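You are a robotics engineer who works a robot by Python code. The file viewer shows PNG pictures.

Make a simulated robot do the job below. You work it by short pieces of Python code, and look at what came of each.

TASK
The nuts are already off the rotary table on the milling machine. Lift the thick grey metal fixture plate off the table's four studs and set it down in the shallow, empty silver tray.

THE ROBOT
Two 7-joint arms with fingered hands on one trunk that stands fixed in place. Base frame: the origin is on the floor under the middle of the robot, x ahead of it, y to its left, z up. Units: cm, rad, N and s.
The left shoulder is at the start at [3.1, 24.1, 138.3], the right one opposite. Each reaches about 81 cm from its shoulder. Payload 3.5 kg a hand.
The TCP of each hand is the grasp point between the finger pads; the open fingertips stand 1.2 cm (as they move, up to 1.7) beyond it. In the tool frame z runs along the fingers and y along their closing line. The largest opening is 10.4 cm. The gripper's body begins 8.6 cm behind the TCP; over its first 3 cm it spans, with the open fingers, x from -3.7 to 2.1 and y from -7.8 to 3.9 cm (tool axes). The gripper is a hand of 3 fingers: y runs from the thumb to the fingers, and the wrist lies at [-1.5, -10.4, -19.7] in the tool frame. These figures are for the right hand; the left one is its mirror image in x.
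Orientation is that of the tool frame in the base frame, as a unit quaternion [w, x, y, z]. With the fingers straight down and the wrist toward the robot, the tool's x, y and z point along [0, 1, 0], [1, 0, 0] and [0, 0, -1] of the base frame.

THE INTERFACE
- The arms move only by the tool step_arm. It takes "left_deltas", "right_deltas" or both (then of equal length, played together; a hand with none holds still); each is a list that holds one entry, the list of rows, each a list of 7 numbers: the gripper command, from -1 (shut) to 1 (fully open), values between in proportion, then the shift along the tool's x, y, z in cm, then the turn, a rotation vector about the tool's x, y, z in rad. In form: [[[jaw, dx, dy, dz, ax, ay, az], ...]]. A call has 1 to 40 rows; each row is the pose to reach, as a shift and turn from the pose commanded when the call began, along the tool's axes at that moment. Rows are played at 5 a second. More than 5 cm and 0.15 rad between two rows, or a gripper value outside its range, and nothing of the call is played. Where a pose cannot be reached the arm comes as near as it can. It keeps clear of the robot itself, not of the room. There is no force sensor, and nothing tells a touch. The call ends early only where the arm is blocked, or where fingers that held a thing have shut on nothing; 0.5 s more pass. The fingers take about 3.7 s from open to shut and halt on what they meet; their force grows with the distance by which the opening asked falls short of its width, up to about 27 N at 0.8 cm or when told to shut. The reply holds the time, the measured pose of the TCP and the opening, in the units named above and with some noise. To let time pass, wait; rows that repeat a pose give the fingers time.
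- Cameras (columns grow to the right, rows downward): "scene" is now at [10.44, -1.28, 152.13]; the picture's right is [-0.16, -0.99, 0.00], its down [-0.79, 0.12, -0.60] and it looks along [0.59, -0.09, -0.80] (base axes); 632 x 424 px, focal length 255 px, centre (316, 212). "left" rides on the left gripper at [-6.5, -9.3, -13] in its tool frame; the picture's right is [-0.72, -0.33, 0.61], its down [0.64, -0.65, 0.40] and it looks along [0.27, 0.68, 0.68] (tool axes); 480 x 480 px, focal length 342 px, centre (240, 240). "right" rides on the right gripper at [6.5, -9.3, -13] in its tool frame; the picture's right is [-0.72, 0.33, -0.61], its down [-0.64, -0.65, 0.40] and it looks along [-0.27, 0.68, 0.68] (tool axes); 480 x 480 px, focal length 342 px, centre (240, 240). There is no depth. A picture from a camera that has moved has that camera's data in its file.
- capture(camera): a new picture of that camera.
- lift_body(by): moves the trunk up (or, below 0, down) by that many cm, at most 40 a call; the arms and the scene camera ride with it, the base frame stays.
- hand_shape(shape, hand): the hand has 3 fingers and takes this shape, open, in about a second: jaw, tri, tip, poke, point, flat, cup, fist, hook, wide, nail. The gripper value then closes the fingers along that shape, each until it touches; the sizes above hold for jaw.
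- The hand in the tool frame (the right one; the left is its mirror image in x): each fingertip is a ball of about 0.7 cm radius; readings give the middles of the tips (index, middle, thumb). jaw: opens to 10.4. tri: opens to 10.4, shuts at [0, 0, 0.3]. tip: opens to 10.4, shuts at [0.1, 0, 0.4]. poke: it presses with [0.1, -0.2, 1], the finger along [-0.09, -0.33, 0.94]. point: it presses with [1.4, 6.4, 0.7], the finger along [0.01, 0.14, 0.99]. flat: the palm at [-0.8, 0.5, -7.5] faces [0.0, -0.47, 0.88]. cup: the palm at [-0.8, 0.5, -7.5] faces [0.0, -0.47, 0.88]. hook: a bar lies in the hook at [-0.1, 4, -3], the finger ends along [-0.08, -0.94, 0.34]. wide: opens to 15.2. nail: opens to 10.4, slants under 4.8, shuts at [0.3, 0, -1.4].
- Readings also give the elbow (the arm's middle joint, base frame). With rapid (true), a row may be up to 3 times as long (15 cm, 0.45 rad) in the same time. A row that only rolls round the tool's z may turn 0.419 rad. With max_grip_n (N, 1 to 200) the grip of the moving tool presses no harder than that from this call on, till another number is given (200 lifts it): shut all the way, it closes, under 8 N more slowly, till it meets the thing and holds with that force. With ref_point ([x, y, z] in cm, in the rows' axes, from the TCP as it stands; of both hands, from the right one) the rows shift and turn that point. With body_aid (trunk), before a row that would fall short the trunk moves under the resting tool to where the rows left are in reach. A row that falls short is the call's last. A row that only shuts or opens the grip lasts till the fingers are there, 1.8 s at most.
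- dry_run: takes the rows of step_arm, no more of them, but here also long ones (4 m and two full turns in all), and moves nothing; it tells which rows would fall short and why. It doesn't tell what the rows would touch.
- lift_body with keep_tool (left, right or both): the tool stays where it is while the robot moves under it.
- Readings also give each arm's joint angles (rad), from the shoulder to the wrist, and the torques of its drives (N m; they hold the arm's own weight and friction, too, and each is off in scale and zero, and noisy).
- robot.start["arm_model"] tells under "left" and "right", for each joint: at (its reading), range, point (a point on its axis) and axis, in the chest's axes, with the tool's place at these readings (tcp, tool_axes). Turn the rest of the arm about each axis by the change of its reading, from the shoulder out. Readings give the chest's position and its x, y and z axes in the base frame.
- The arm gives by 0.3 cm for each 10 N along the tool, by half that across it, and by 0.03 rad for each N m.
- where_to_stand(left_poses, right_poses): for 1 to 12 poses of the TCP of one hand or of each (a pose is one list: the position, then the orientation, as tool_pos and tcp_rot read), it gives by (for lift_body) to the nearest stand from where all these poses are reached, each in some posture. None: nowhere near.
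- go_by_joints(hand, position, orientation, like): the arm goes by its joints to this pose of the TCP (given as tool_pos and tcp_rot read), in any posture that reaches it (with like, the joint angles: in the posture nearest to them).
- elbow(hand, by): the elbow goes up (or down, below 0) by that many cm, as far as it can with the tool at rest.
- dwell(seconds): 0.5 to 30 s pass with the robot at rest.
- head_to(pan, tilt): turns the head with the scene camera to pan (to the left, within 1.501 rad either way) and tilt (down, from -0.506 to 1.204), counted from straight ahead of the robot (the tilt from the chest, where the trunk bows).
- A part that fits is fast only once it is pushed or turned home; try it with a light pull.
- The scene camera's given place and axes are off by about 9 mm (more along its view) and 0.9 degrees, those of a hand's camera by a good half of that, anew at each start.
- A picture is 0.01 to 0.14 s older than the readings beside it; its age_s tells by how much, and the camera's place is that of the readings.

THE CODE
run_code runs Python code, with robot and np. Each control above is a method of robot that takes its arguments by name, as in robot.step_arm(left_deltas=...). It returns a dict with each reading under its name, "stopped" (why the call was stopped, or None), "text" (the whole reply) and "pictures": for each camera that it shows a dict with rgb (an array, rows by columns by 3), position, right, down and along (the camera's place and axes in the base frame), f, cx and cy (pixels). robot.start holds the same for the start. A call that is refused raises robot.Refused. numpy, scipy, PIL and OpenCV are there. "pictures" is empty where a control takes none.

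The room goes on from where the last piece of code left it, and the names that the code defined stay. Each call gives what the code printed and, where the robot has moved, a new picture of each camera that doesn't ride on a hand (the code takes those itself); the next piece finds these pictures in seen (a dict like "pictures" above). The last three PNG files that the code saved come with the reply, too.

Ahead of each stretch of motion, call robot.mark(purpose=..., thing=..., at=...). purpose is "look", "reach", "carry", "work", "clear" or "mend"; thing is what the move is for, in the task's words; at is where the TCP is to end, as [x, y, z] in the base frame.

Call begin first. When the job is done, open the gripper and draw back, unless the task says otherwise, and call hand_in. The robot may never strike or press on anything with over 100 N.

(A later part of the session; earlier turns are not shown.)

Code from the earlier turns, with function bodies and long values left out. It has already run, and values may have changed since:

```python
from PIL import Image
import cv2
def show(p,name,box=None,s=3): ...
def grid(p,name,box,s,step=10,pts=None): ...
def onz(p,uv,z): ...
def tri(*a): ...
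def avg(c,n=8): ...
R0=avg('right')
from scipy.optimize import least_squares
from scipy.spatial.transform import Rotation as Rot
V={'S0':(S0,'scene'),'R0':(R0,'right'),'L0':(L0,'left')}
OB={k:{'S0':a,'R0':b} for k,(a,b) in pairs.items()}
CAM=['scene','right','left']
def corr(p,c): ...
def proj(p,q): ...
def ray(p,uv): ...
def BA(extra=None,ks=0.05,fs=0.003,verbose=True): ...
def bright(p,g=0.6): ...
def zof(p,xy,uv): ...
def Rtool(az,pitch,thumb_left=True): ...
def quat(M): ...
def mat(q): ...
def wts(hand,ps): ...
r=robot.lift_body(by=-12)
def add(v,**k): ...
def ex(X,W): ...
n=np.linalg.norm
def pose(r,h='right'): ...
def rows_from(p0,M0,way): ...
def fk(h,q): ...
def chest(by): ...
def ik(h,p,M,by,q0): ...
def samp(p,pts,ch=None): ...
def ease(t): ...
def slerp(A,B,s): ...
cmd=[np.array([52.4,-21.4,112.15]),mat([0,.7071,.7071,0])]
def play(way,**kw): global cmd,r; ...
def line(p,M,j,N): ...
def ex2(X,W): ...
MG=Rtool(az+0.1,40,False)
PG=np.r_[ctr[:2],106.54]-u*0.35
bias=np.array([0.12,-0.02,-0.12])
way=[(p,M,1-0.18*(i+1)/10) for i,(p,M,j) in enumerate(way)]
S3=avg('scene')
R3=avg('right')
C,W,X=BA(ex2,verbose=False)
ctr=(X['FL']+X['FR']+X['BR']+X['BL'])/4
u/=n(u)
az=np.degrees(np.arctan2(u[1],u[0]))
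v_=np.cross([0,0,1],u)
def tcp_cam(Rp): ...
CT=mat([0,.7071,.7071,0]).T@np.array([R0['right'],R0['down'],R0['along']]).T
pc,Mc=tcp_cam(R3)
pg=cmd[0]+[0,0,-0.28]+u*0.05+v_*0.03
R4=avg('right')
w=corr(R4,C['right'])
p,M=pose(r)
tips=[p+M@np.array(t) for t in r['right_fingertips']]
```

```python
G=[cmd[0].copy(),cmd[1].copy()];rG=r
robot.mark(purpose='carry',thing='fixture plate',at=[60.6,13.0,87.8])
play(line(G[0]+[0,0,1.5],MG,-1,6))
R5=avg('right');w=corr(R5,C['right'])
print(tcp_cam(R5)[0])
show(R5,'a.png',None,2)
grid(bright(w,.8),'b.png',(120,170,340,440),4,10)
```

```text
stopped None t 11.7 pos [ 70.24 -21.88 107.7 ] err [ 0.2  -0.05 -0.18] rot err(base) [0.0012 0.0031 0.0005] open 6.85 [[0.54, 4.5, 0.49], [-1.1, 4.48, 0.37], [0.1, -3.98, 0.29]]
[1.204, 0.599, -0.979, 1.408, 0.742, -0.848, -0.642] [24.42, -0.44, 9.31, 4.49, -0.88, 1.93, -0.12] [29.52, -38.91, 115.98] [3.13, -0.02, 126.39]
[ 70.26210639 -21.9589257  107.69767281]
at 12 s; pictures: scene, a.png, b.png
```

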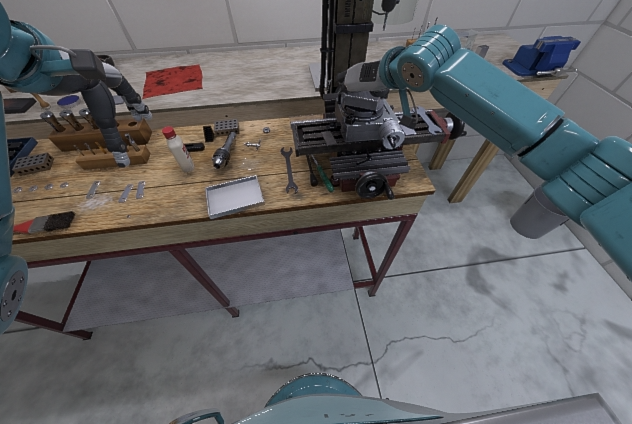

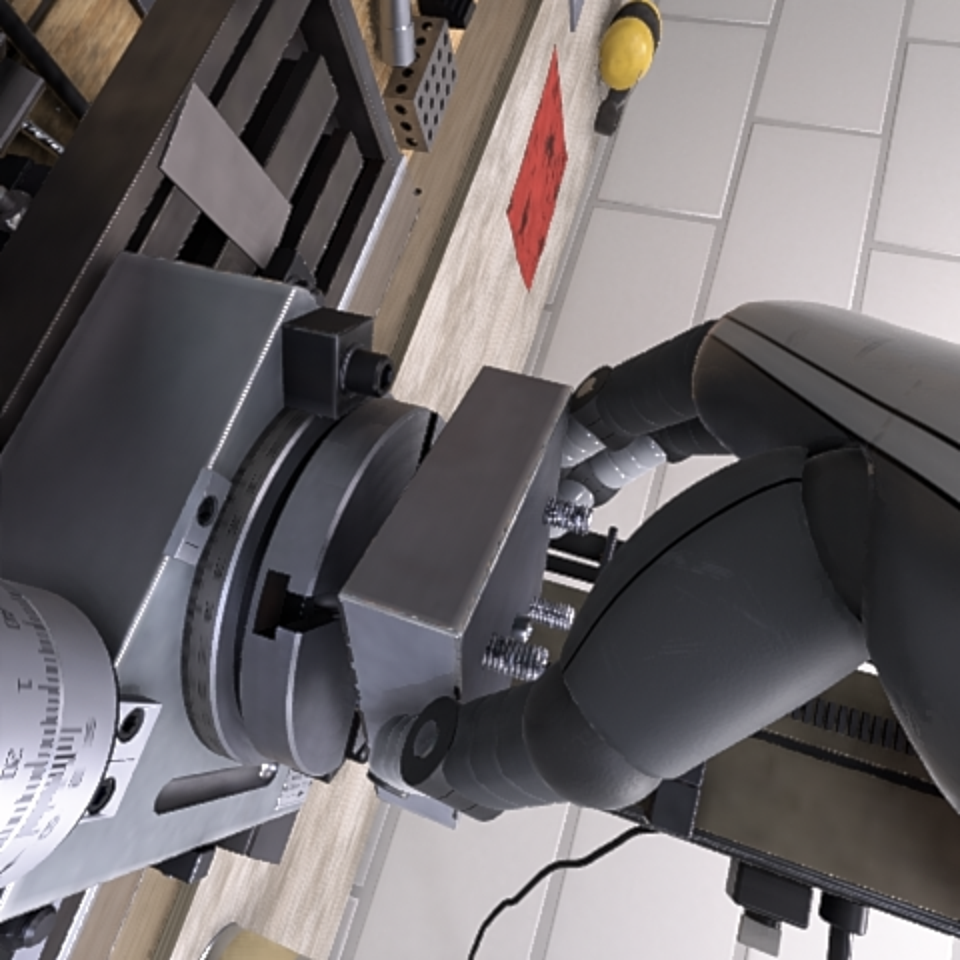

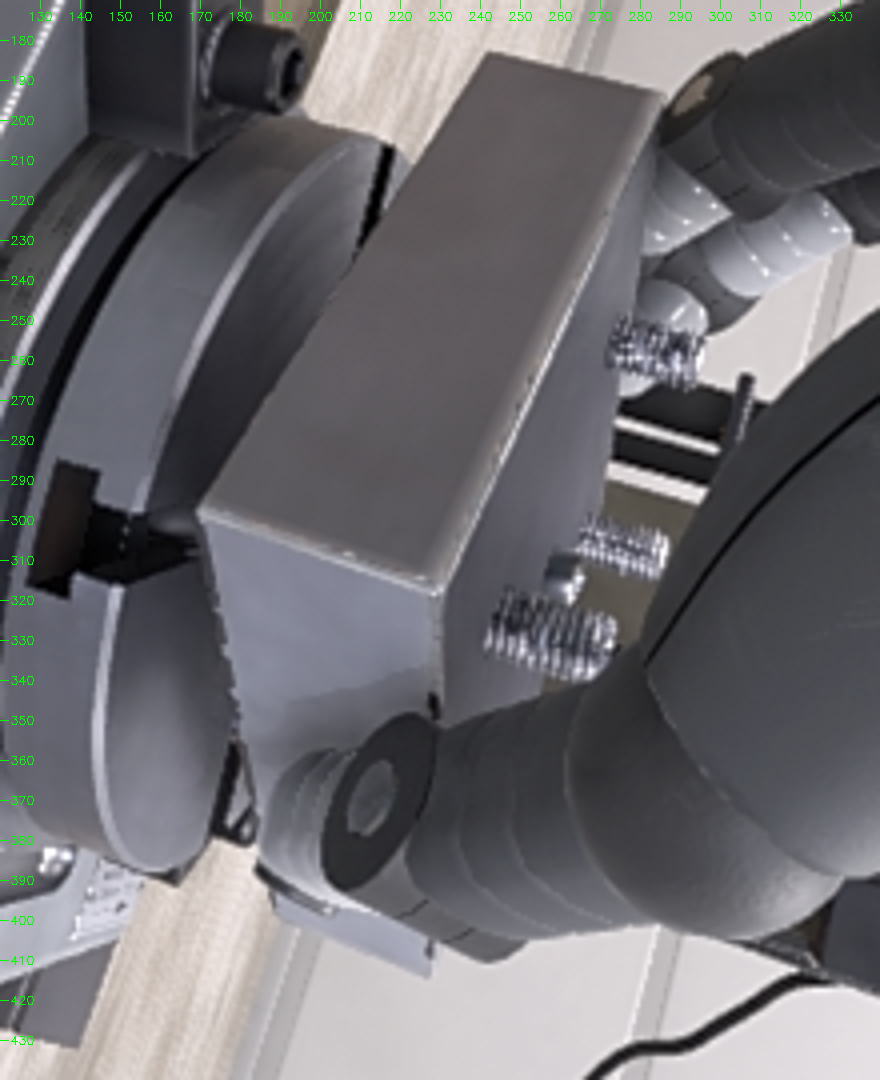

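```python
play(line(G[0]+[-0.1,0,5.9],MG,-1,12))
R6=avg('right');S6=avg('scene');w=corr(R6,C['right'])
print(tcp_cam(R6)[0])
show(R6,'a.png',None,2)
grid(bright(w,.8),'b.png',(120,170,340,440),4,10)
grid(bright(S6,.8),'c.png',(320,10,440,135),8,10)
```

```text
stopped None t 14.4 pos [ 70.03 -21.71 112.15] err [ 0.09  0.12 -0.13] rot err(base) [0.0026 0.0009 0.0016] open 6.74 [[0.54, 4.5, 0.49], [-0.96, 4.55, 0.42], [-0.11, -4.05, 0.29]]
[1.283, 0.597, -0.956, 1.429, 0.794, -0.939, -0.658] [22.38, 1.05, 7.74, 3.42, -0.86, 1.4, -0.17] [30.28, -39.26, 118.0] [3.15, 0.01, 126.39]
[ 70.12150969 -21.69725881 112.21292718]
at 14 s; pictures: scene, a.png, b.png, c.png
```

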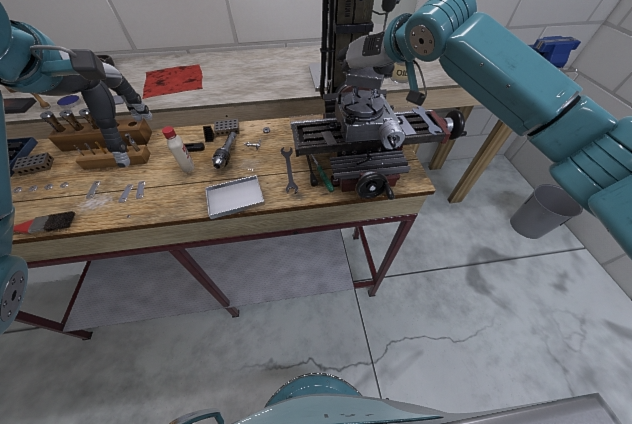

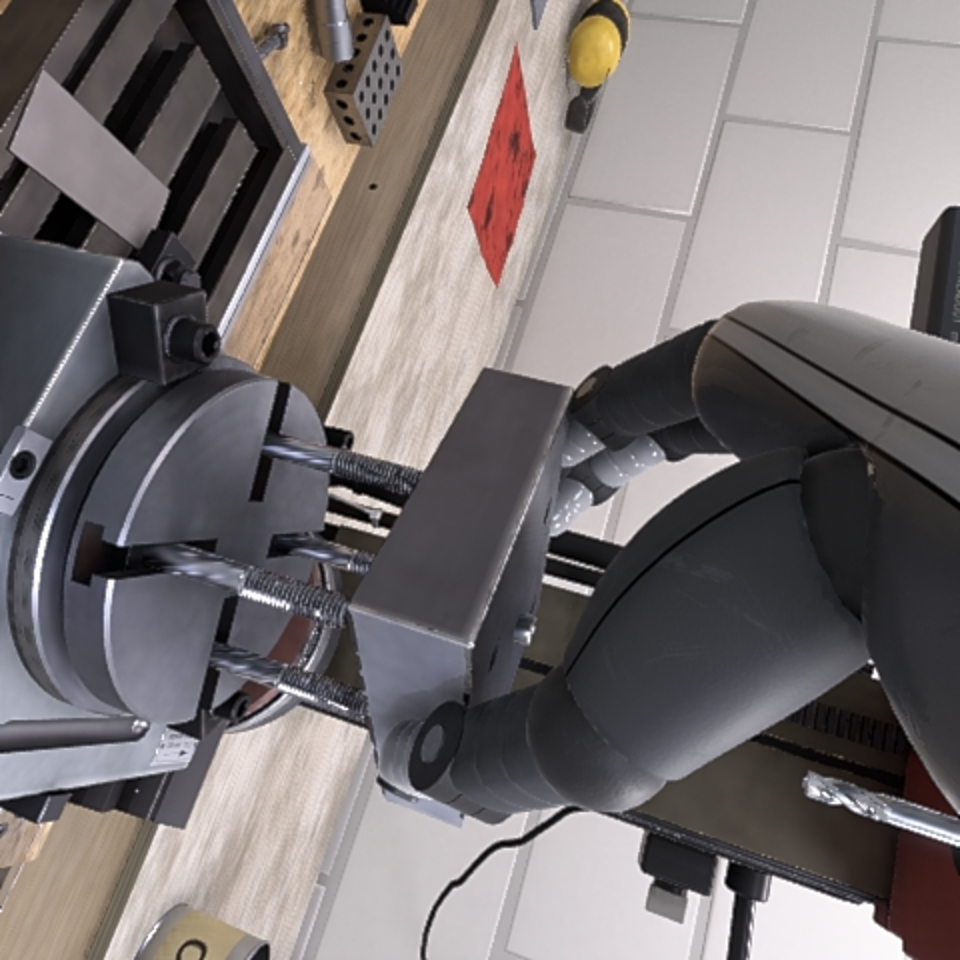

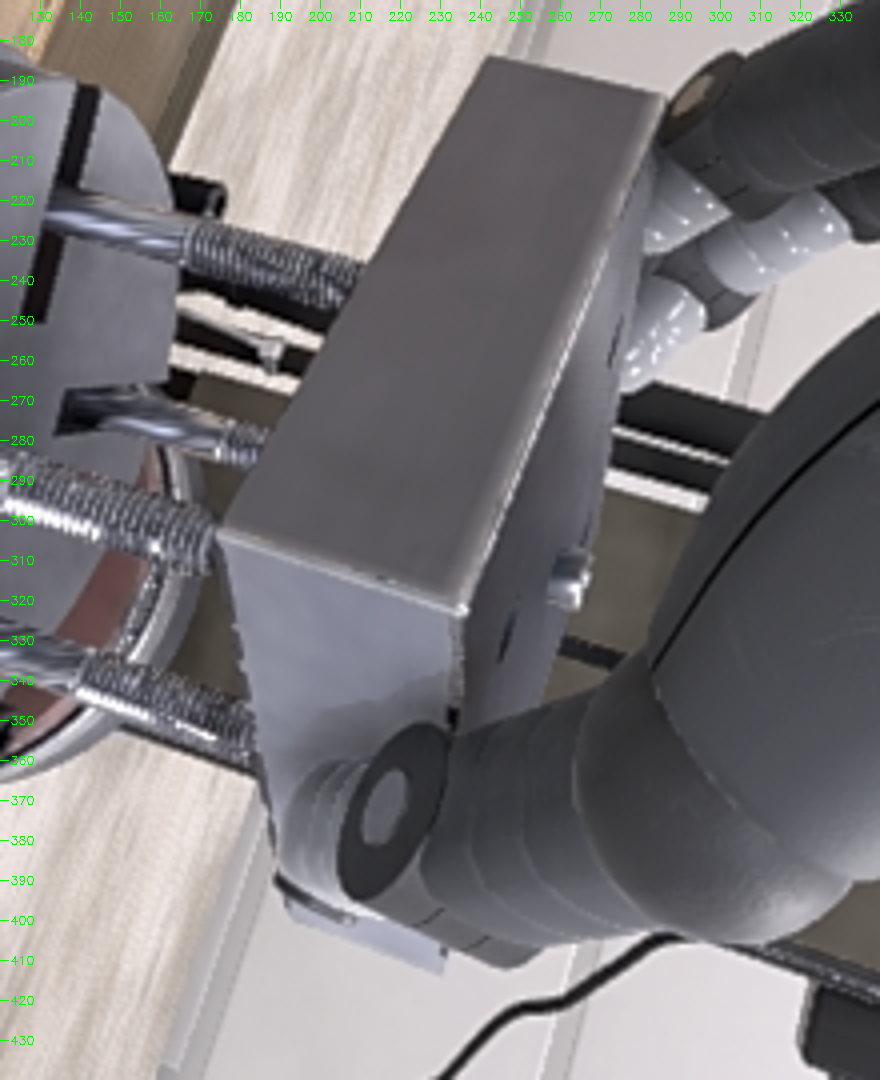

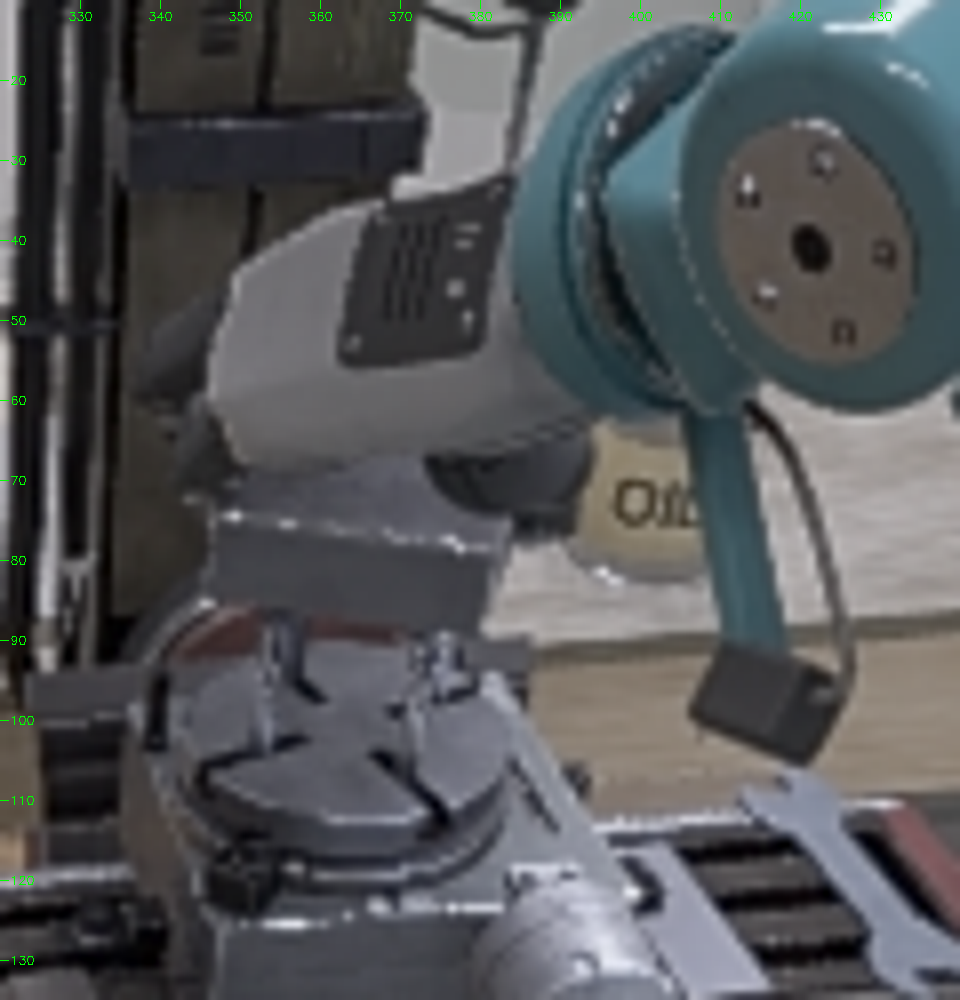

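```python
print('stud FR top predicted',proj(w,X['sFR']),'plate underside there',proj(w,X['sFR']*[1,1,0]+[0,0,110.7]))
tctr=(X['tFL']+X['tFR']+X['tBR']+X['tBL'])/4
tu=(X['tBR']+X['tBL']-X['tFR']-X['tFL']);tu[2]=0;tu/=n(tu);taz=np.degrees(np.arctan2(tu[1],tu[0]));tv=np.cross([0,0,1],tu);print(tctr,taz)
MT=Rtool(taz,40,False);PH=np.r_[tctr[:2],91.6]-0.35*tu-0.3*tv
B=[cmd[0],np.array([54,-19,112.8]),np.array([59,9,108.]),PH]
way=[];N=32
for i in range(1,N+1):
    t=ease(i/N);way.append(((1-t)**3*B[0]+3*t*(1-t)**2*B[1]+3*t*t*(1-t)*B[2]+t**3*B[3],slerp(MG,MT,ease(t)),-1))
d=robot.dry_run(right_deltas=[rows_from(cmd[0],cmd[1],way)])['text'];print(d)
if d.startswith('every row') and abs(proj(w,X['sFR'])[0]-173)<6:
    play(way)
    R7=avg('right');S7=avg('scene');L7=avg('left');r7=r
    show(R7,'a.png',None,2);show(L7,'b.png',None,2);grid(S7,'c.png',(190,130,310,235),8,10)
```

```text
stud FR top predicted [170.24343943 309.33550161] plate underside there [192.46898402 316.39857975]
[61.02738344 13.17494689 87.66406045] 10.510037271149603
every row is in reach
right fingertips at the last pose, as now bent (base frame): [[60.0, 17.2, 90.7], [60.9, 17.4, 92.0], [61.8, 8.9, 91.4]]
stopped None t 21.1 pos [60.83 12.69 91.48] err [ 0.09 -0.13 -0.12] rot err(base) [-0.      0.0046 -0.0043] open 6.74 [[0.54, 4.5, 0.49], [-0.96, 4.55, 0.42], [0.18, -4.04, 0.29]]
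[1.101, -0.005, -1.349, 0.976, 0.986, -0.401, -1.096] [21.49, -7.05, 6.04, 4.89, 0.04, 1.62, -0.19] [30.75, -21.02, 110.9] [3.15, 0.02, 126.34]
at 21 s; pictures: scene, a.png, b.png, c.png
```

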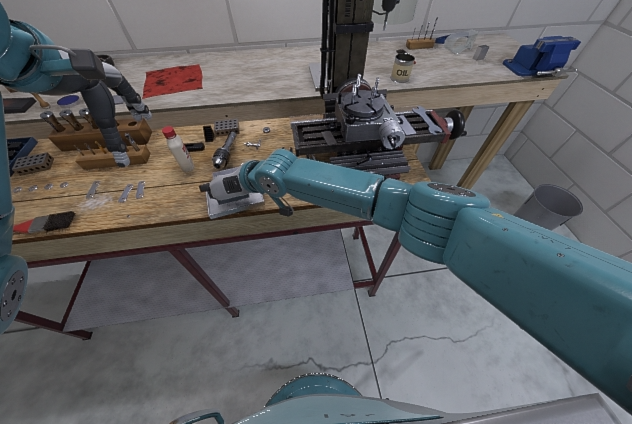

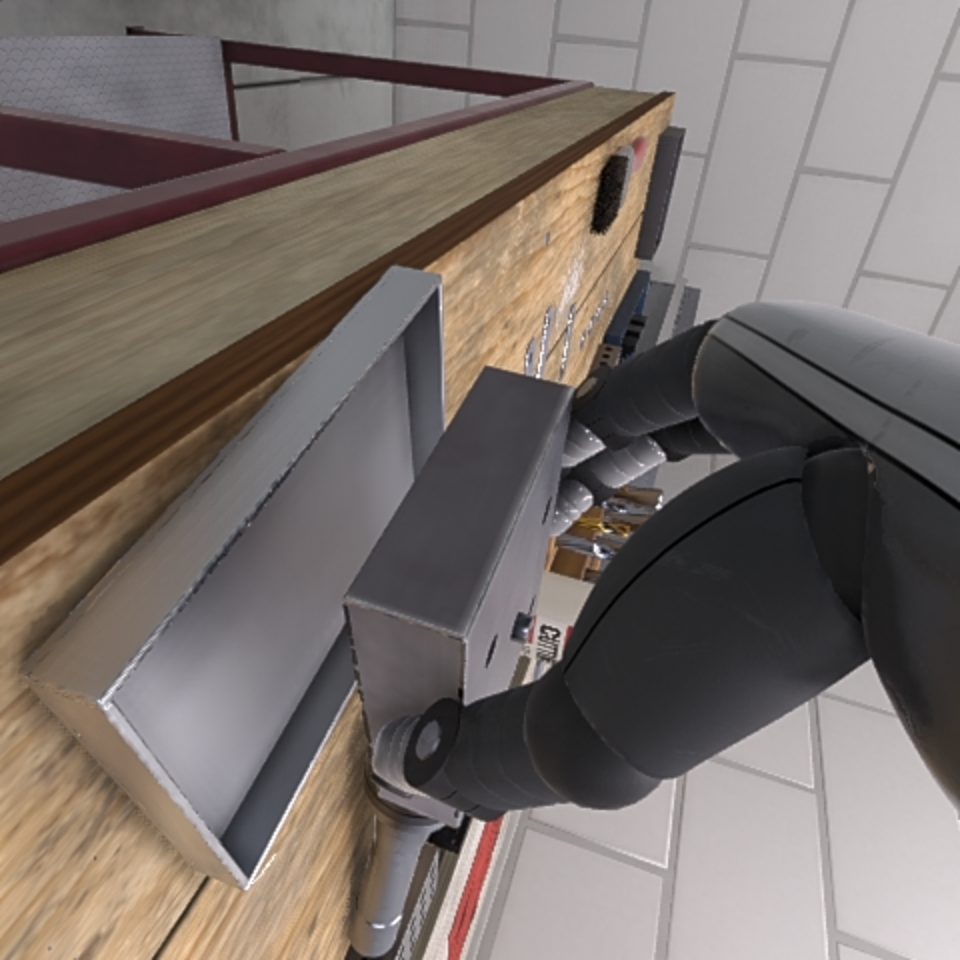

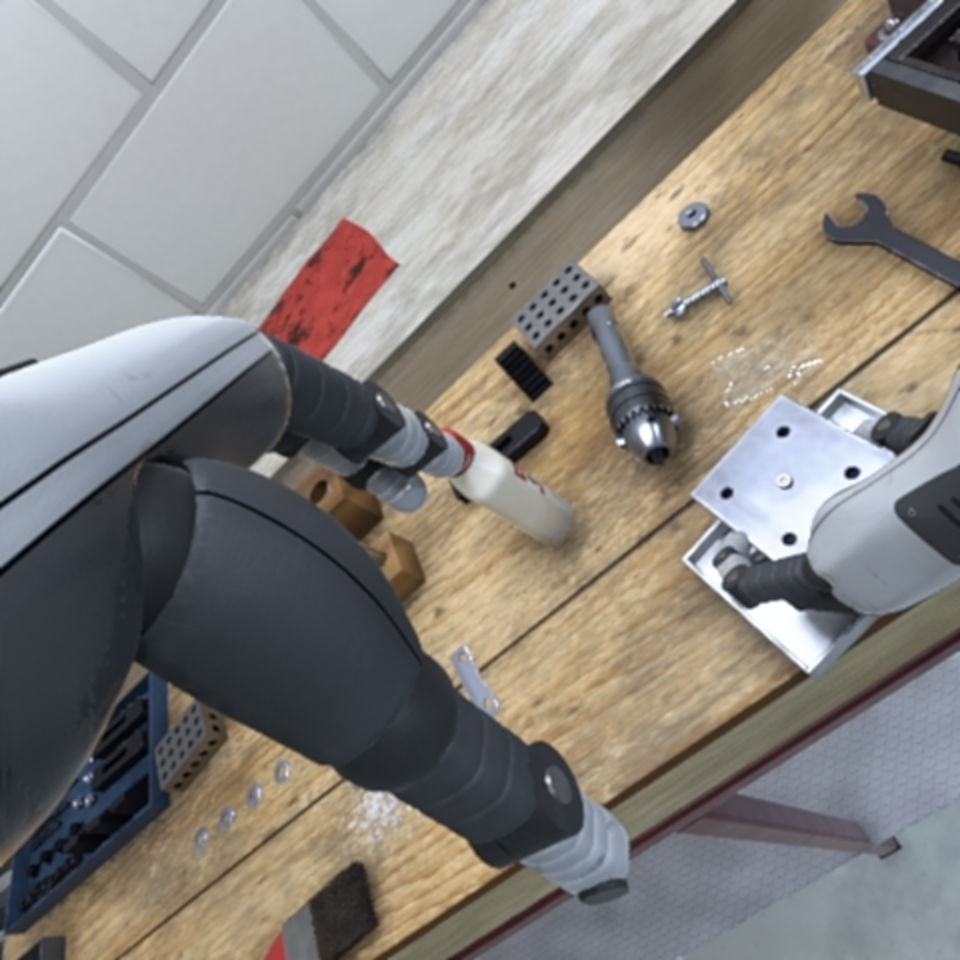

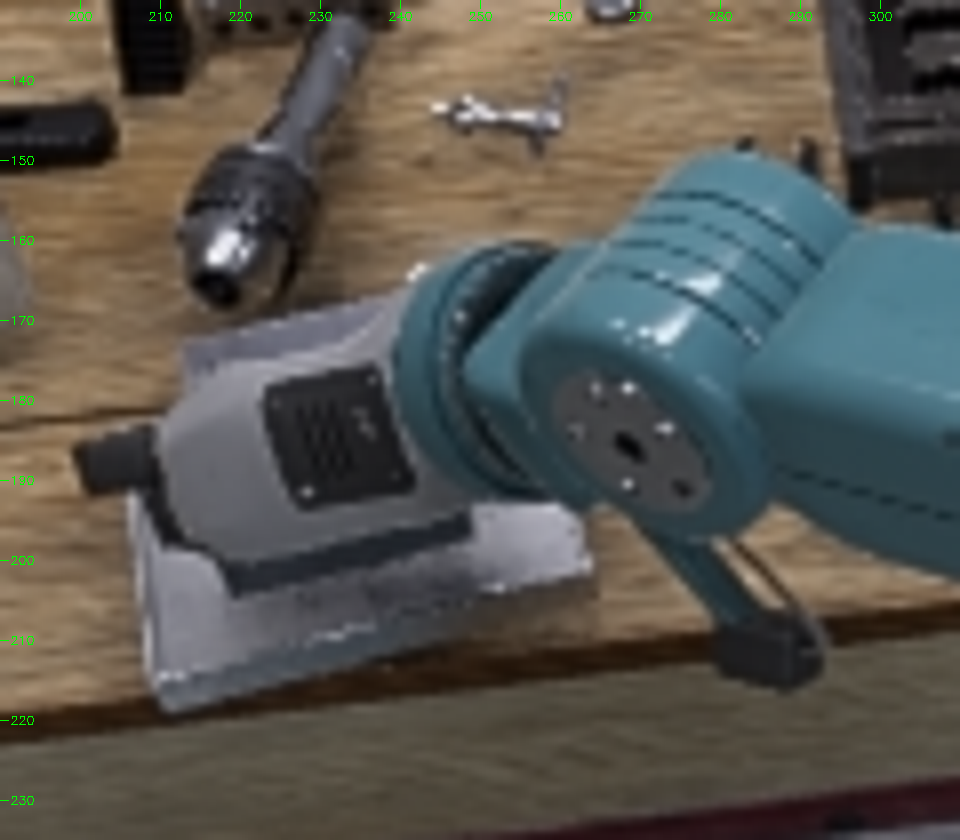

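```python
def mosaic(items,name,half=14,s=11,cols=3,g=.8):
    tiles=[]
    for p,uv,*rest in items:
        u0,v0=int(uv[0])-half,int(uv[1])-half
        grid(bright(p,g),'/tmp/t.jpg.bmp',(u0,v0,u0+2*half,v0+2*half),s,5,pts=rest[0] if rest else None)
        t=np.array(Image.open('/tmp/t.jpg.bmp'));t[:,-2:]=255;t[-2:]=255;tiles.append(t)
    while len(tiles)%cols: tiles.append(np.zeros_like(tiles[0]))
    Image.fromarray(np.vstack([np.hstack(tiles[i:i+cols]) for i in range(0,len(tiles),cols)])).save(name)
mosaic([(R7,uv) for uv in [(243,183),(287,193),(173,299),(233,320),(229,412),(220,138),(197,133),(51,351),(123,443)]],'a.png')
grid(L7,'b.png',(335,185,455,305),8,10)
grid(bright(R7,.8),'c.png',(0,290,250,460),4.5,10)
```

```text
at 21 s; pictures: a.png, b.png, c.png
```

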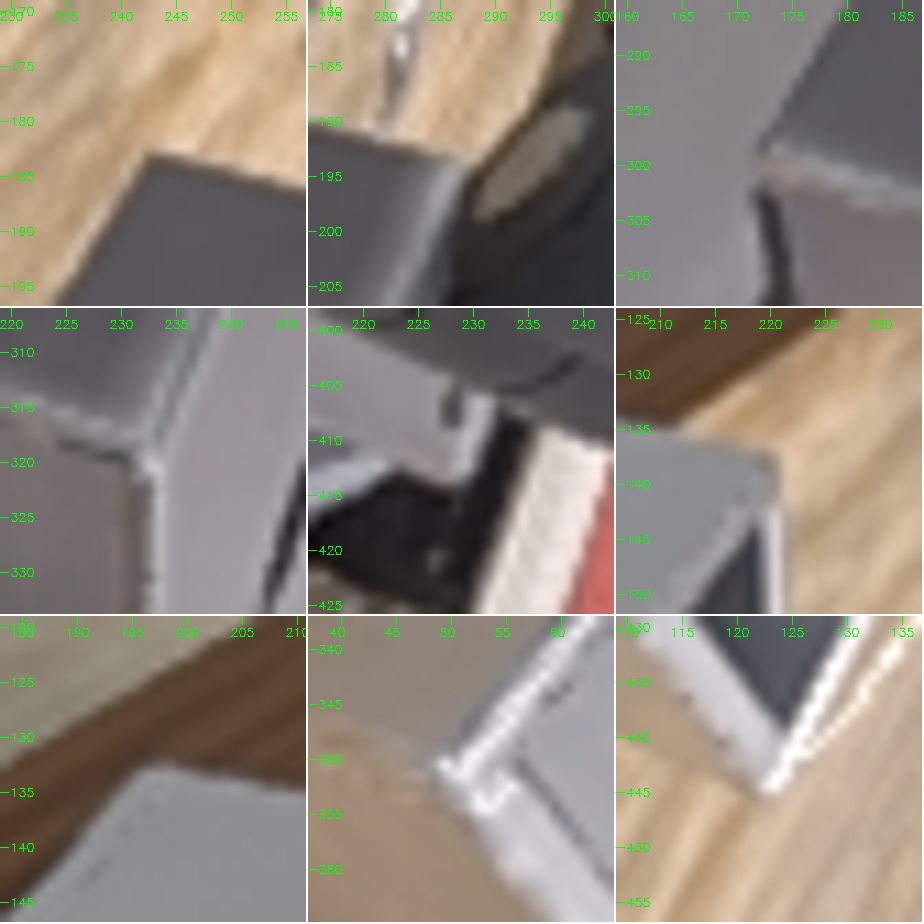

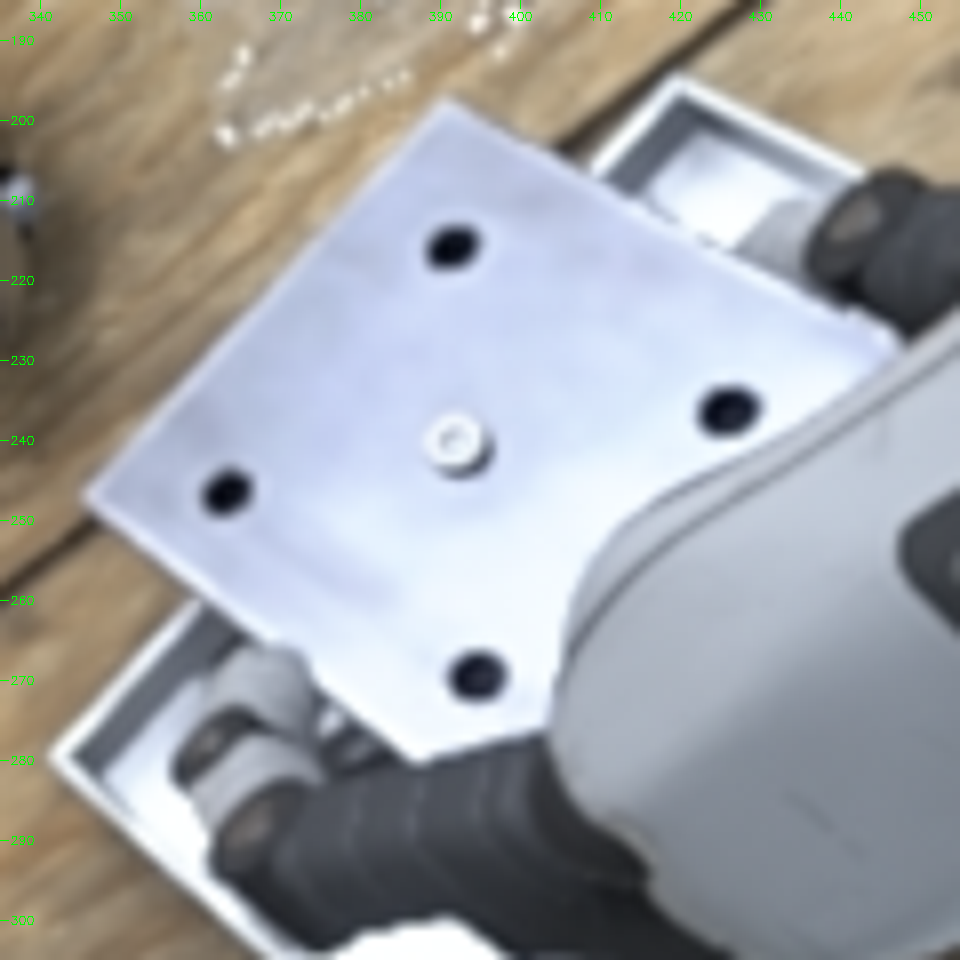

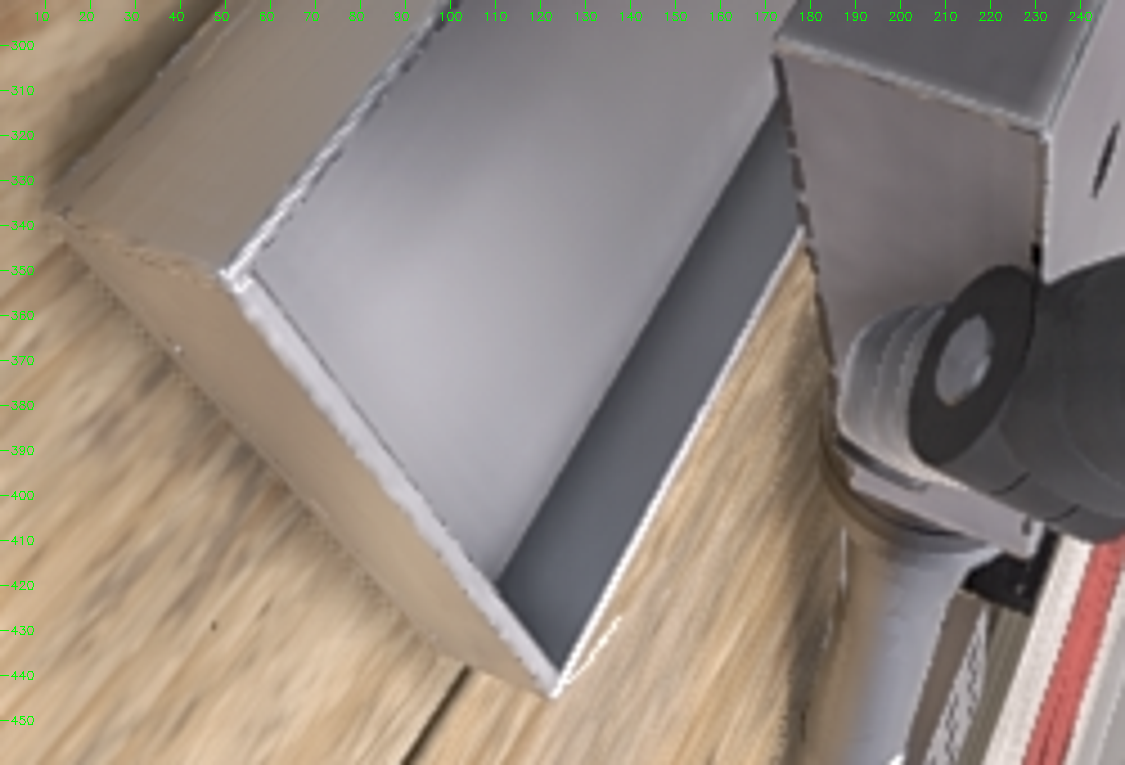

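```python
V.update(R7=(R7,'right'),L7=(L7,'left'),S7=(S7,'scene'))
SG={'FL':(-1,1),'FR':(-1,-1),'BR':(1,-1),'BL':(1,1)}
obs=[]
for k,d in OB.items():
    for v,uv in d.items():
        if k in SG or k in('FRb','FLb'): obs.append((v,'p0',k,uv))
        elif k[0]=='t' and k[1:] in SG: obs.append((v,'t',k[1:],uv))
        elif k in ['washer','h1','h2','h3','h4','knot','mk','clamp','pin','drill','tFLc','blk','stop','k1','k2']: obs.append((v,'x',k,uv))
def ao(v,o,**k):
    for a,uv in k.items(): obs.append((v,o,a,uv))
ao('R7','p7',FLb=(242.3,182.6),FL=(288.5,193.6),FRb=(171,299.8),FR=(233.5,320.3),BR=(229,414.6),BRb=(189,399.5),FRh=(245.7,325.4),FLh=(273.5,255.5))
ao('R7','t',FL=(220.7,137.5),FLb=(196,132),FR=(49,351.5),FRb=(10.5,337.5),BR=(123,445.7),FRi=(56.5,350.5),BRi=(124.5,439.5),FLi=(218.7,142.5))
ao('L7','p7',BL=(345,246.8),BR=(390.5,196.3),BRh=(391.5,215.9),BLh=(363.3,246.6),FRh=(426,236.3),FLh=(394.6,269.5))
ao('L7','t',BR=(419.5,193.7),BL=(341,279.3),FL=(405,336.3))
ao('S7','p7',BL=(213,172.7),FLb=(219,204.6),FRb=(249,197));ao('S7','t',FL=(209.4,214.7),FR=(264.4,201))
def shift(a,b,uv,h=14):
    u0,v0=int(uv[0]),int(uv[1]);A=a['rgb'].mean(2).astype('uint8');Bq=b['rgb'].mean(2).astype('uint8')
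    q,st,e=cv2.calcOpticalFlowPyrLK(A,Bq,np.float32([[uv]])-.5,None,winSize=(21,21),maxLevel=1);return tuple(q[0,0]+.5)
def track(v0,v1):
    for k in ['washer','h1','h2','h3','h4','knot','k1','k2']: ao(v1,'x',**{k:shift(V[v0][0],V[v1][0],OB[k][v0])})
track('L1','L7');track('S1','S7')
def FIT(plates,verbose=True):
    views=sorted({o[0] for o in obs});xs=sorted({o[2] for o in obs if o[1]=='x'})
    init={**{c:C[c] for c in CAM},**{v:np.zeros(6) for v in views},**{'x'+k:X[k] for k in xs},
      'pd':[9.1,7.4,2.4,0.8,0.1,4.4],'td':[10,14,1.5,.2],'t':np.r_[tctr,np.radians(taz)],'p0':np.r_[ctr,np.radians(az)],**plates}
    idx={};i=0
    for k,a in init.items(): idx[k]=slice(i,i+len(a));i+=len(a)
    x0=np.concatenate([np.array(a,float) for a in init.values()])
    def pt(x,o,k):
        if o=='x': return x[idx['x'+k]]
        a=x[idx[o]];su,sv=SG[k[:2]];m=k[2:];d=x[idx['td' if o=='t' else 'pd']]
        l=np.array([su*d[0]/2,sv*d[1]/2,-d[2] if m=='b' else 0])
        if m=='i': l-=np.array([su,sv,0])*d[3]
        if m=='h': l=np.array([d[3]+su*d[5]/2,d[4]+sv*d[5]/2,0])
        if len(a)>4: l=Rot.from_rotvec([a[4],a[5],0]).apply(l)
        c,s=np.cos(a[3]),np.sin(a[3]);return a[:3]+np.array([c*l[0]-s*l[1],s*l[0]+c*l[1],l[2]])
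    def cams(x): return {v:corr(V[v][0],x[idx[V[v][1]]]+np.r_[x[idx[v]],0,0]) for v in views}
    def f(x):
        r=[];Wv=cams(x)
        for c in CAM: r+=list(x[idx[c]]/np.r_[np.array([.5,.5,.8,.009,.009,.009])*(1 if c=='scene' else .6),.04,.003])
        for v in views: r+=list(x[idx[v]]/[.07,.07,.07,.002,.002,.002])
        for v,o,k,uv in obs: r+=list((proj(Wv[v],pt(x,o,k))-uv)/(0.7 if v in('R2','R3','R7','R8','R9') else 0.4))
        return np.array(r)
    s=least_squares(f,x0,loss='soft_l1',f_scale=2,x_scale='jac',max_nfev=25);x=s.x;cov=np.linalg.inv(s.jac.T@s.jac);Wv=cams(x)
    print('cost',s.cost)
    for k in ['pd','td','t','p0','right']+list(plates): print(k,x[idx[k]].round(3),np.sqrt(np.diag(cov))[idx[k]].round(3))
    o=list(plates)[-1]
    def rel(x):
        t=x[idx['t']];Rz=Rot.from_rotvec([0,0,-t[3]]);return np.array([Rz.apply(pt(x,o,k+'b')-t[:3]) for k in SG]).ravel()
    J=np.array([(rel(x+1e-5*e)-rel(x))/1e-5 for e in np.eye(len(x))]).T
    print('bottom corners in tray frame FL FR BR BL\n',rel(x).reshape(4,3).round(2),'\n',np.sqrt(np.diag(J@cov@J.T)).round(2),'inner half',x[idx['td']][0]/2-x[idx['td']][3])
    if verbose: print([(v,oo,k,(proj(Wv[v],pt(x,oo,k))-uv).round(1).tolist()) for v,oo,k,uv in obs if v[1:]==o[1:] and oo!='x'])
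    return {k:x[idx[k]] for k in idx},Wv
F,Wv=FIT({'p7':np.r_[tctr[:2],92.5,np.radians(taz),0,0]})
```

```text
cost 57.205630337013126
pd [9.303 7.503 2.349 0.693 0.261 4.435] [0.058 0.035 0.019 0.036 0.03  0.033]
td [ 9.919 13.84   1.451  0.216] [0.05  0.059 0.031 0.018]
t [61.025 13.001 87.731  0.189] [0.133 0.178 0.229 0.003]
p0 [ 70.509 -22.059 107.228  -0.479] [0.188 0.118 0.228 0.005]
right [-0.395  0.053 -0.235 -0.012  0.006 -0.014  0.004 -0.   ] [0.167 0.096 0.214 0.003 0.002 0.002 0.004 0.003]
p7 [6.1149e+01 1.2964e+01 9.2379e+01 1.8600e-01 8.0000e-03 2.1000e-02] [0.133 0.179 0.22  0.004 0.004 0.004]
bottom corners in tray frame FL FR BR BL
 [[-4.57  3.72  2.43]
 [-4.6  -3.78  2.37]
 [ 4.7  -3.81  2.17]
 [ 4.73  3.7   2.23]] 
 [0.05 0.04 0.04 0.05 0.03 0.03 0.05 0.04 0.04 0.05 0.04 0.05] inner half 4.743607903474912
[('R7', 'p7', 'FLb', [-0.2, 0.2]), ('R7', 'p7', 'FL', [-0.8, 0.3]), ('R7', 'p7', 'FRb', [0.1, -0.3]), ('R7', 'p7', 'FR', [0.1, 0.3]), ('R7', 'p7', 'BR', [0.2, -0.1]), ('R7', 'p7', 'BRb', [-0.1, -1.1]), ('R7', 'p7', 'FRh', [0.5, -0.1]), ('R7', 'p7', 'FLh', [0.1, -0.2]), ('R7', 't', 'FL', [-0.5, -0.2]), ('R7', 't', 'FLb', [0.9, 0.9]), ('R7', 't', 'FR', [-0.2, 0.8]), ('R7', 't', 'FRb', [-0.5, -0.2]), ('R7', 't', 'BR', [0.3, 0.2]), ('R7', 't', 'FRi', [-0.0, -1.1]), ('R7', 't', 'BRi', [0.3, 0.5]), ('R7', 't', 'FLi', [0.2, 0.1]), ('L7', 'p7', 'BL', [-0.2, -0.1]), ('L7', 'p7', 'BR', [0.4, 0.2]), ('L7', 'p7', 'BRh', [0.1, -0.1]), ('L7', 'p7', 'BLh', [0.0, -0.2]), ('L7', 'p7', 'FRh', [0.0, 0.0]), ('L7', 'p7', 'FLh', [-0.1, -0.1]), ('L7', 't', 'BR', [0.0, 0.4]), ('L7', 't', 'BL', [0.1, 0.2]), ('L7', 't', 'FL', [0.0, 0.2]), ('S7', 'p7', 'BL', [-0.5, -0.2]), ('S7', 'p7', 'FLb', [0.2, -0.1]), ('S7', 'p7', 'FRb', [1.0, -0.0]), ('S7', 't', 'FL', [-0.2, 0.4]), ('S7',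 't', 'FR', [-0.2, -0.2])]
at 21 s; pictures: none, as the robot has not moved
```

```python
def plate_T(a): return np.array(a[:3]),(Rot.from_rotvec([0,0,a[3]])*Rot.from_rotvec([a[4],a[5],0])).as_matrix()
def target(F,ub,zb,al,v=0.):
    Rz=Rot.from_rotvec([0,0,F['t'][3]]).as_matrix();Mp=Rz@Rot.from_rotvec([0,al,0]).as_matrix()
    return F['t'][:3]+Rz@np.array([ub,v,zb])-Mp@np.array([F['pd'][0]/2,0,-F['pd'][2]]),Mp
def hand_for(now,tgt,c):
    D=tgt[1]@now[1].T;return tgt[0]+D@(c[0]-now[0]),D@c[1]
c7=[cmd[0].copy(),cmd[1].copy()];now=plate_T(F['p7'])
A=hand_for(now,target(F,4.40,-0.33,0.07),c7);print(A[0],cmd[0])
way=[]
for i in range(1,11):
    t=ease(i/10);s=ease(min(1,i/6))
    way.append((np.r_[(c7[0]+(A[0]-c7[0])*s)[:2],c7[0][2]+(A[0][2]-c7[0][2])*t],slerp(c7[1],A[1],s),-1))
d=robot.dry_run(right_deltas=[rows_from(cmd[0],cmd[1],way+[(*hand_for(now,target(F,4.65,-1.5,0.0),c7),-1)])])['text'];print(d)
if d.startswith('every row'):
    play(way)
    R8=avg('right');S8=avg('scene');L8=avg('left');V.update(R8=(R8,'right'),L8=(L8,'left'),S8=(S8,'scene'))
    grid(bright(R8,.8),'a.png',(60,130,310,480),3,10);grid(L8,'b.png',(335,185,455,305),8,10);grid(S8,'c.png',(190,130,310,235),8,10)
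```

```text
[60.50400984 12.82434157 89.31276825] [60.73797773 12.81613728 91.6       ]
every row is in reach
right fingertips at the last pose, as now bent (base frame): [[59.9, 17.3, 86.9], [60.8, 17.4, 88.2], [61.6, 8.9, 87.5]]
stopped None t 23.5 pos [60.67 12.69 89.24] err [ 0.17 -0.13 -0.07] rot err(base) [-0.0014 -0.0002 -0.0007] open 6.74 [[0.54, 4.5, 0.49], [-0.96, 4.55, 0.42], [0.18, -4.04, 0.29]]
[1.14, -0.049, -1.464, 0.852, 1.216, -0.344, -1.215] [21.11, -6.94, 6.52, 3.68, 0.23, 1.58, -0.16] [31.22, -19.56, 111.54] [3.15, -0.04, 126.38]
at 23 s; pictures: scene, a.png, b.png, c.png
```

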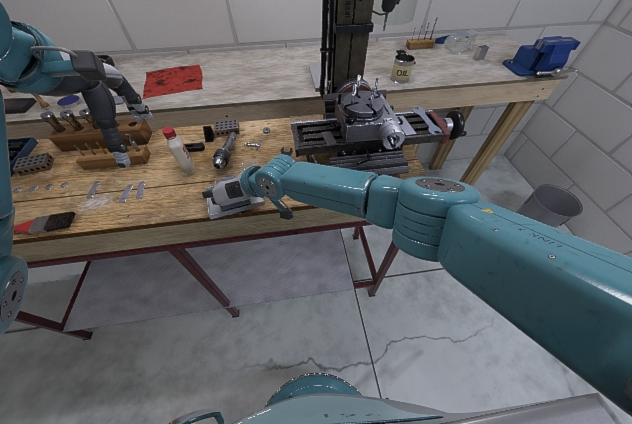

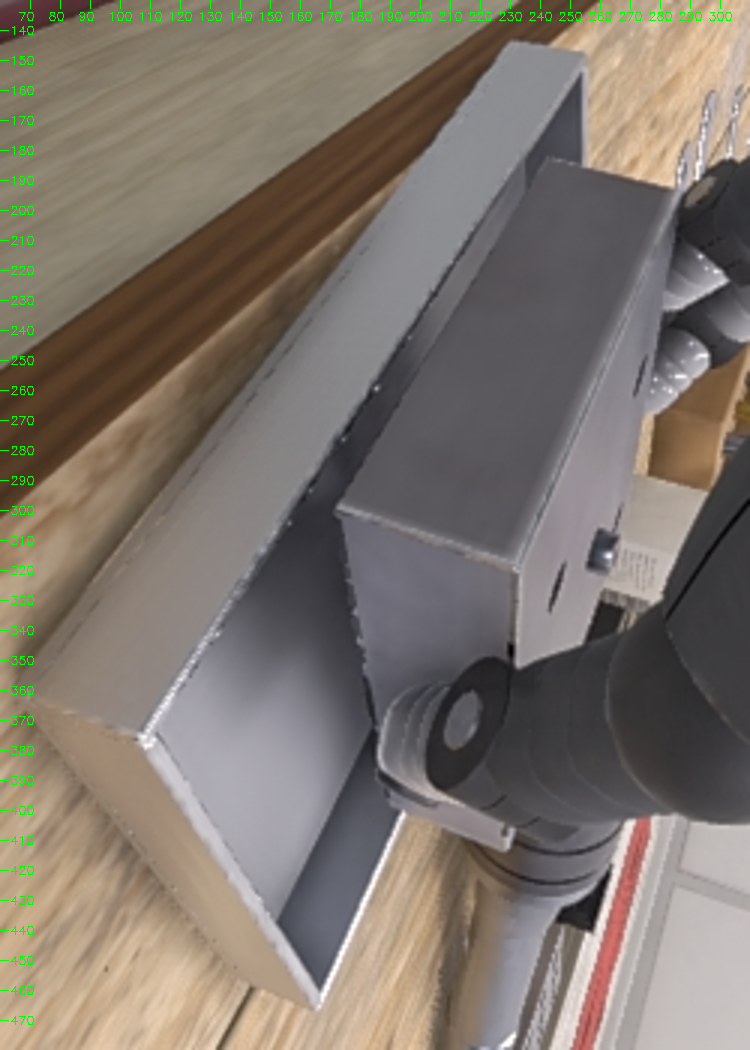

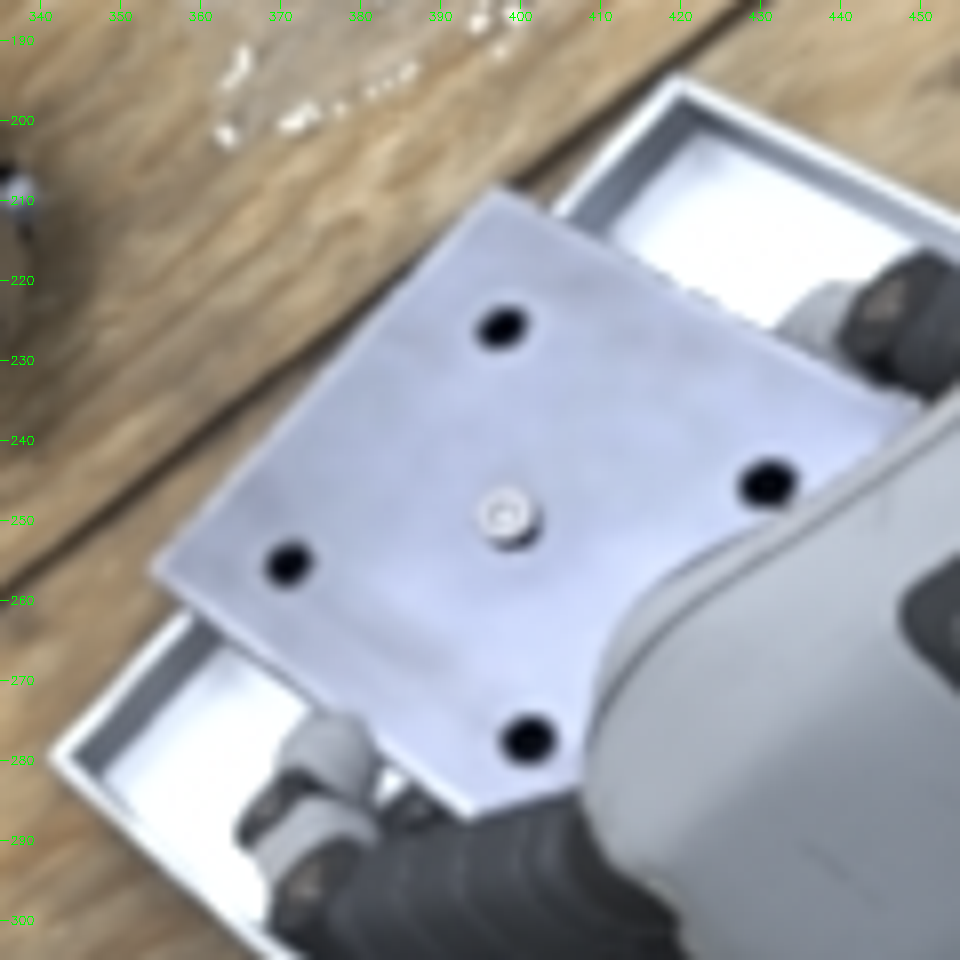

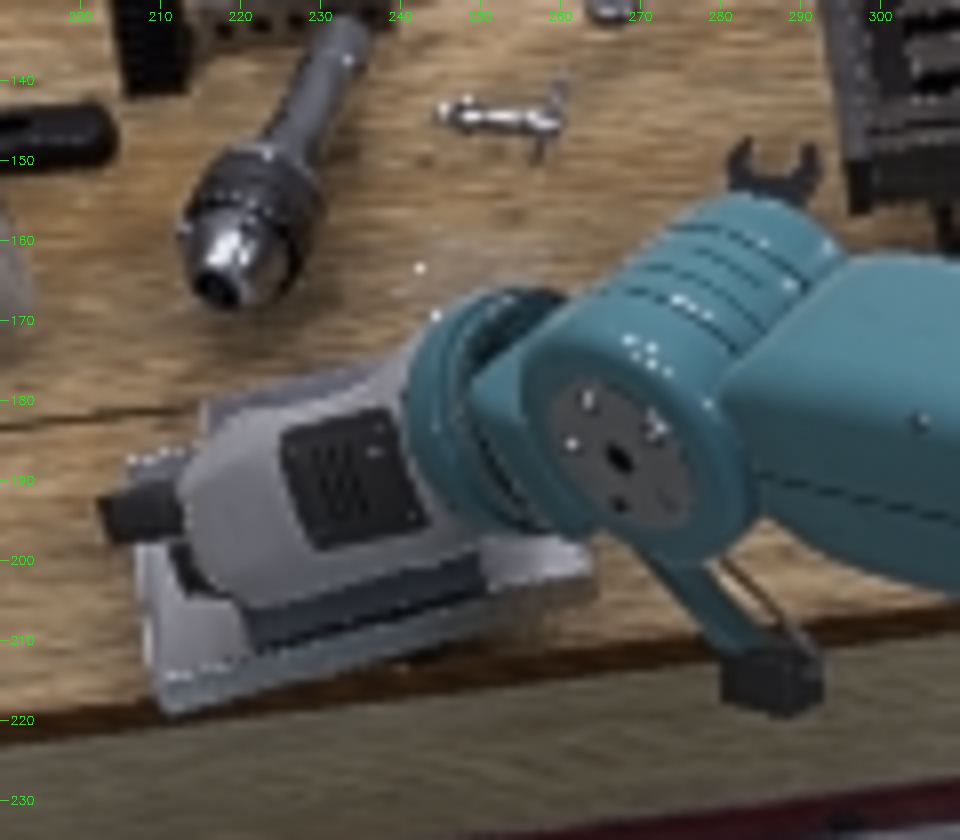

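```python
mosaic([(R8,uv) for uv in [(243,183),(287,193),(173,299),(233,320),(229,412),(192,400),(255,148),(231,144),(108,376),(71,363),(166,464),(246,325)]],'a.png',cols=4,s=10)
def blob(p,uv,h=6):
    u0,v0=int(uv[0]),int(uv[1]);a=p['rgb'].mean(2)[v0-h:v0+h+1,u0-h:u0+h+1];wg=np.clip(np.median(a)*.8-a,0,None);yy,xx=np.mgrid[-h:h+1,-h:h+1]
    return (u0+.5+(wg*xx).sum()/wg.sum(),v0+.5+(wg*yy).sum()/wg.sum())
print([np.round(blob(L8,uv),2) for uv in [(397.7,226),(371,255.5),(431,245.5),(401,277.5)]])
print([np.round(blob(L7,uv),2) for uv in [(391.5,215.9),(363.3,246.6),(426,236.3),(394.6,269.5)]])
grid(bright(R8,.7),'b.png',(140,250,210,320),13,5)
```

```text
[array([397.85, 226.06]), array([371.09, 255.61]), array([431.07, 245.67]), array([401.18, 277.66])]
[array([391.57, 215.99]), array([363.39, 246.65]), array([426.03, 236.44]), array([394.64, 269.63])]
at 23 s; pictures: a.png, b.png
```

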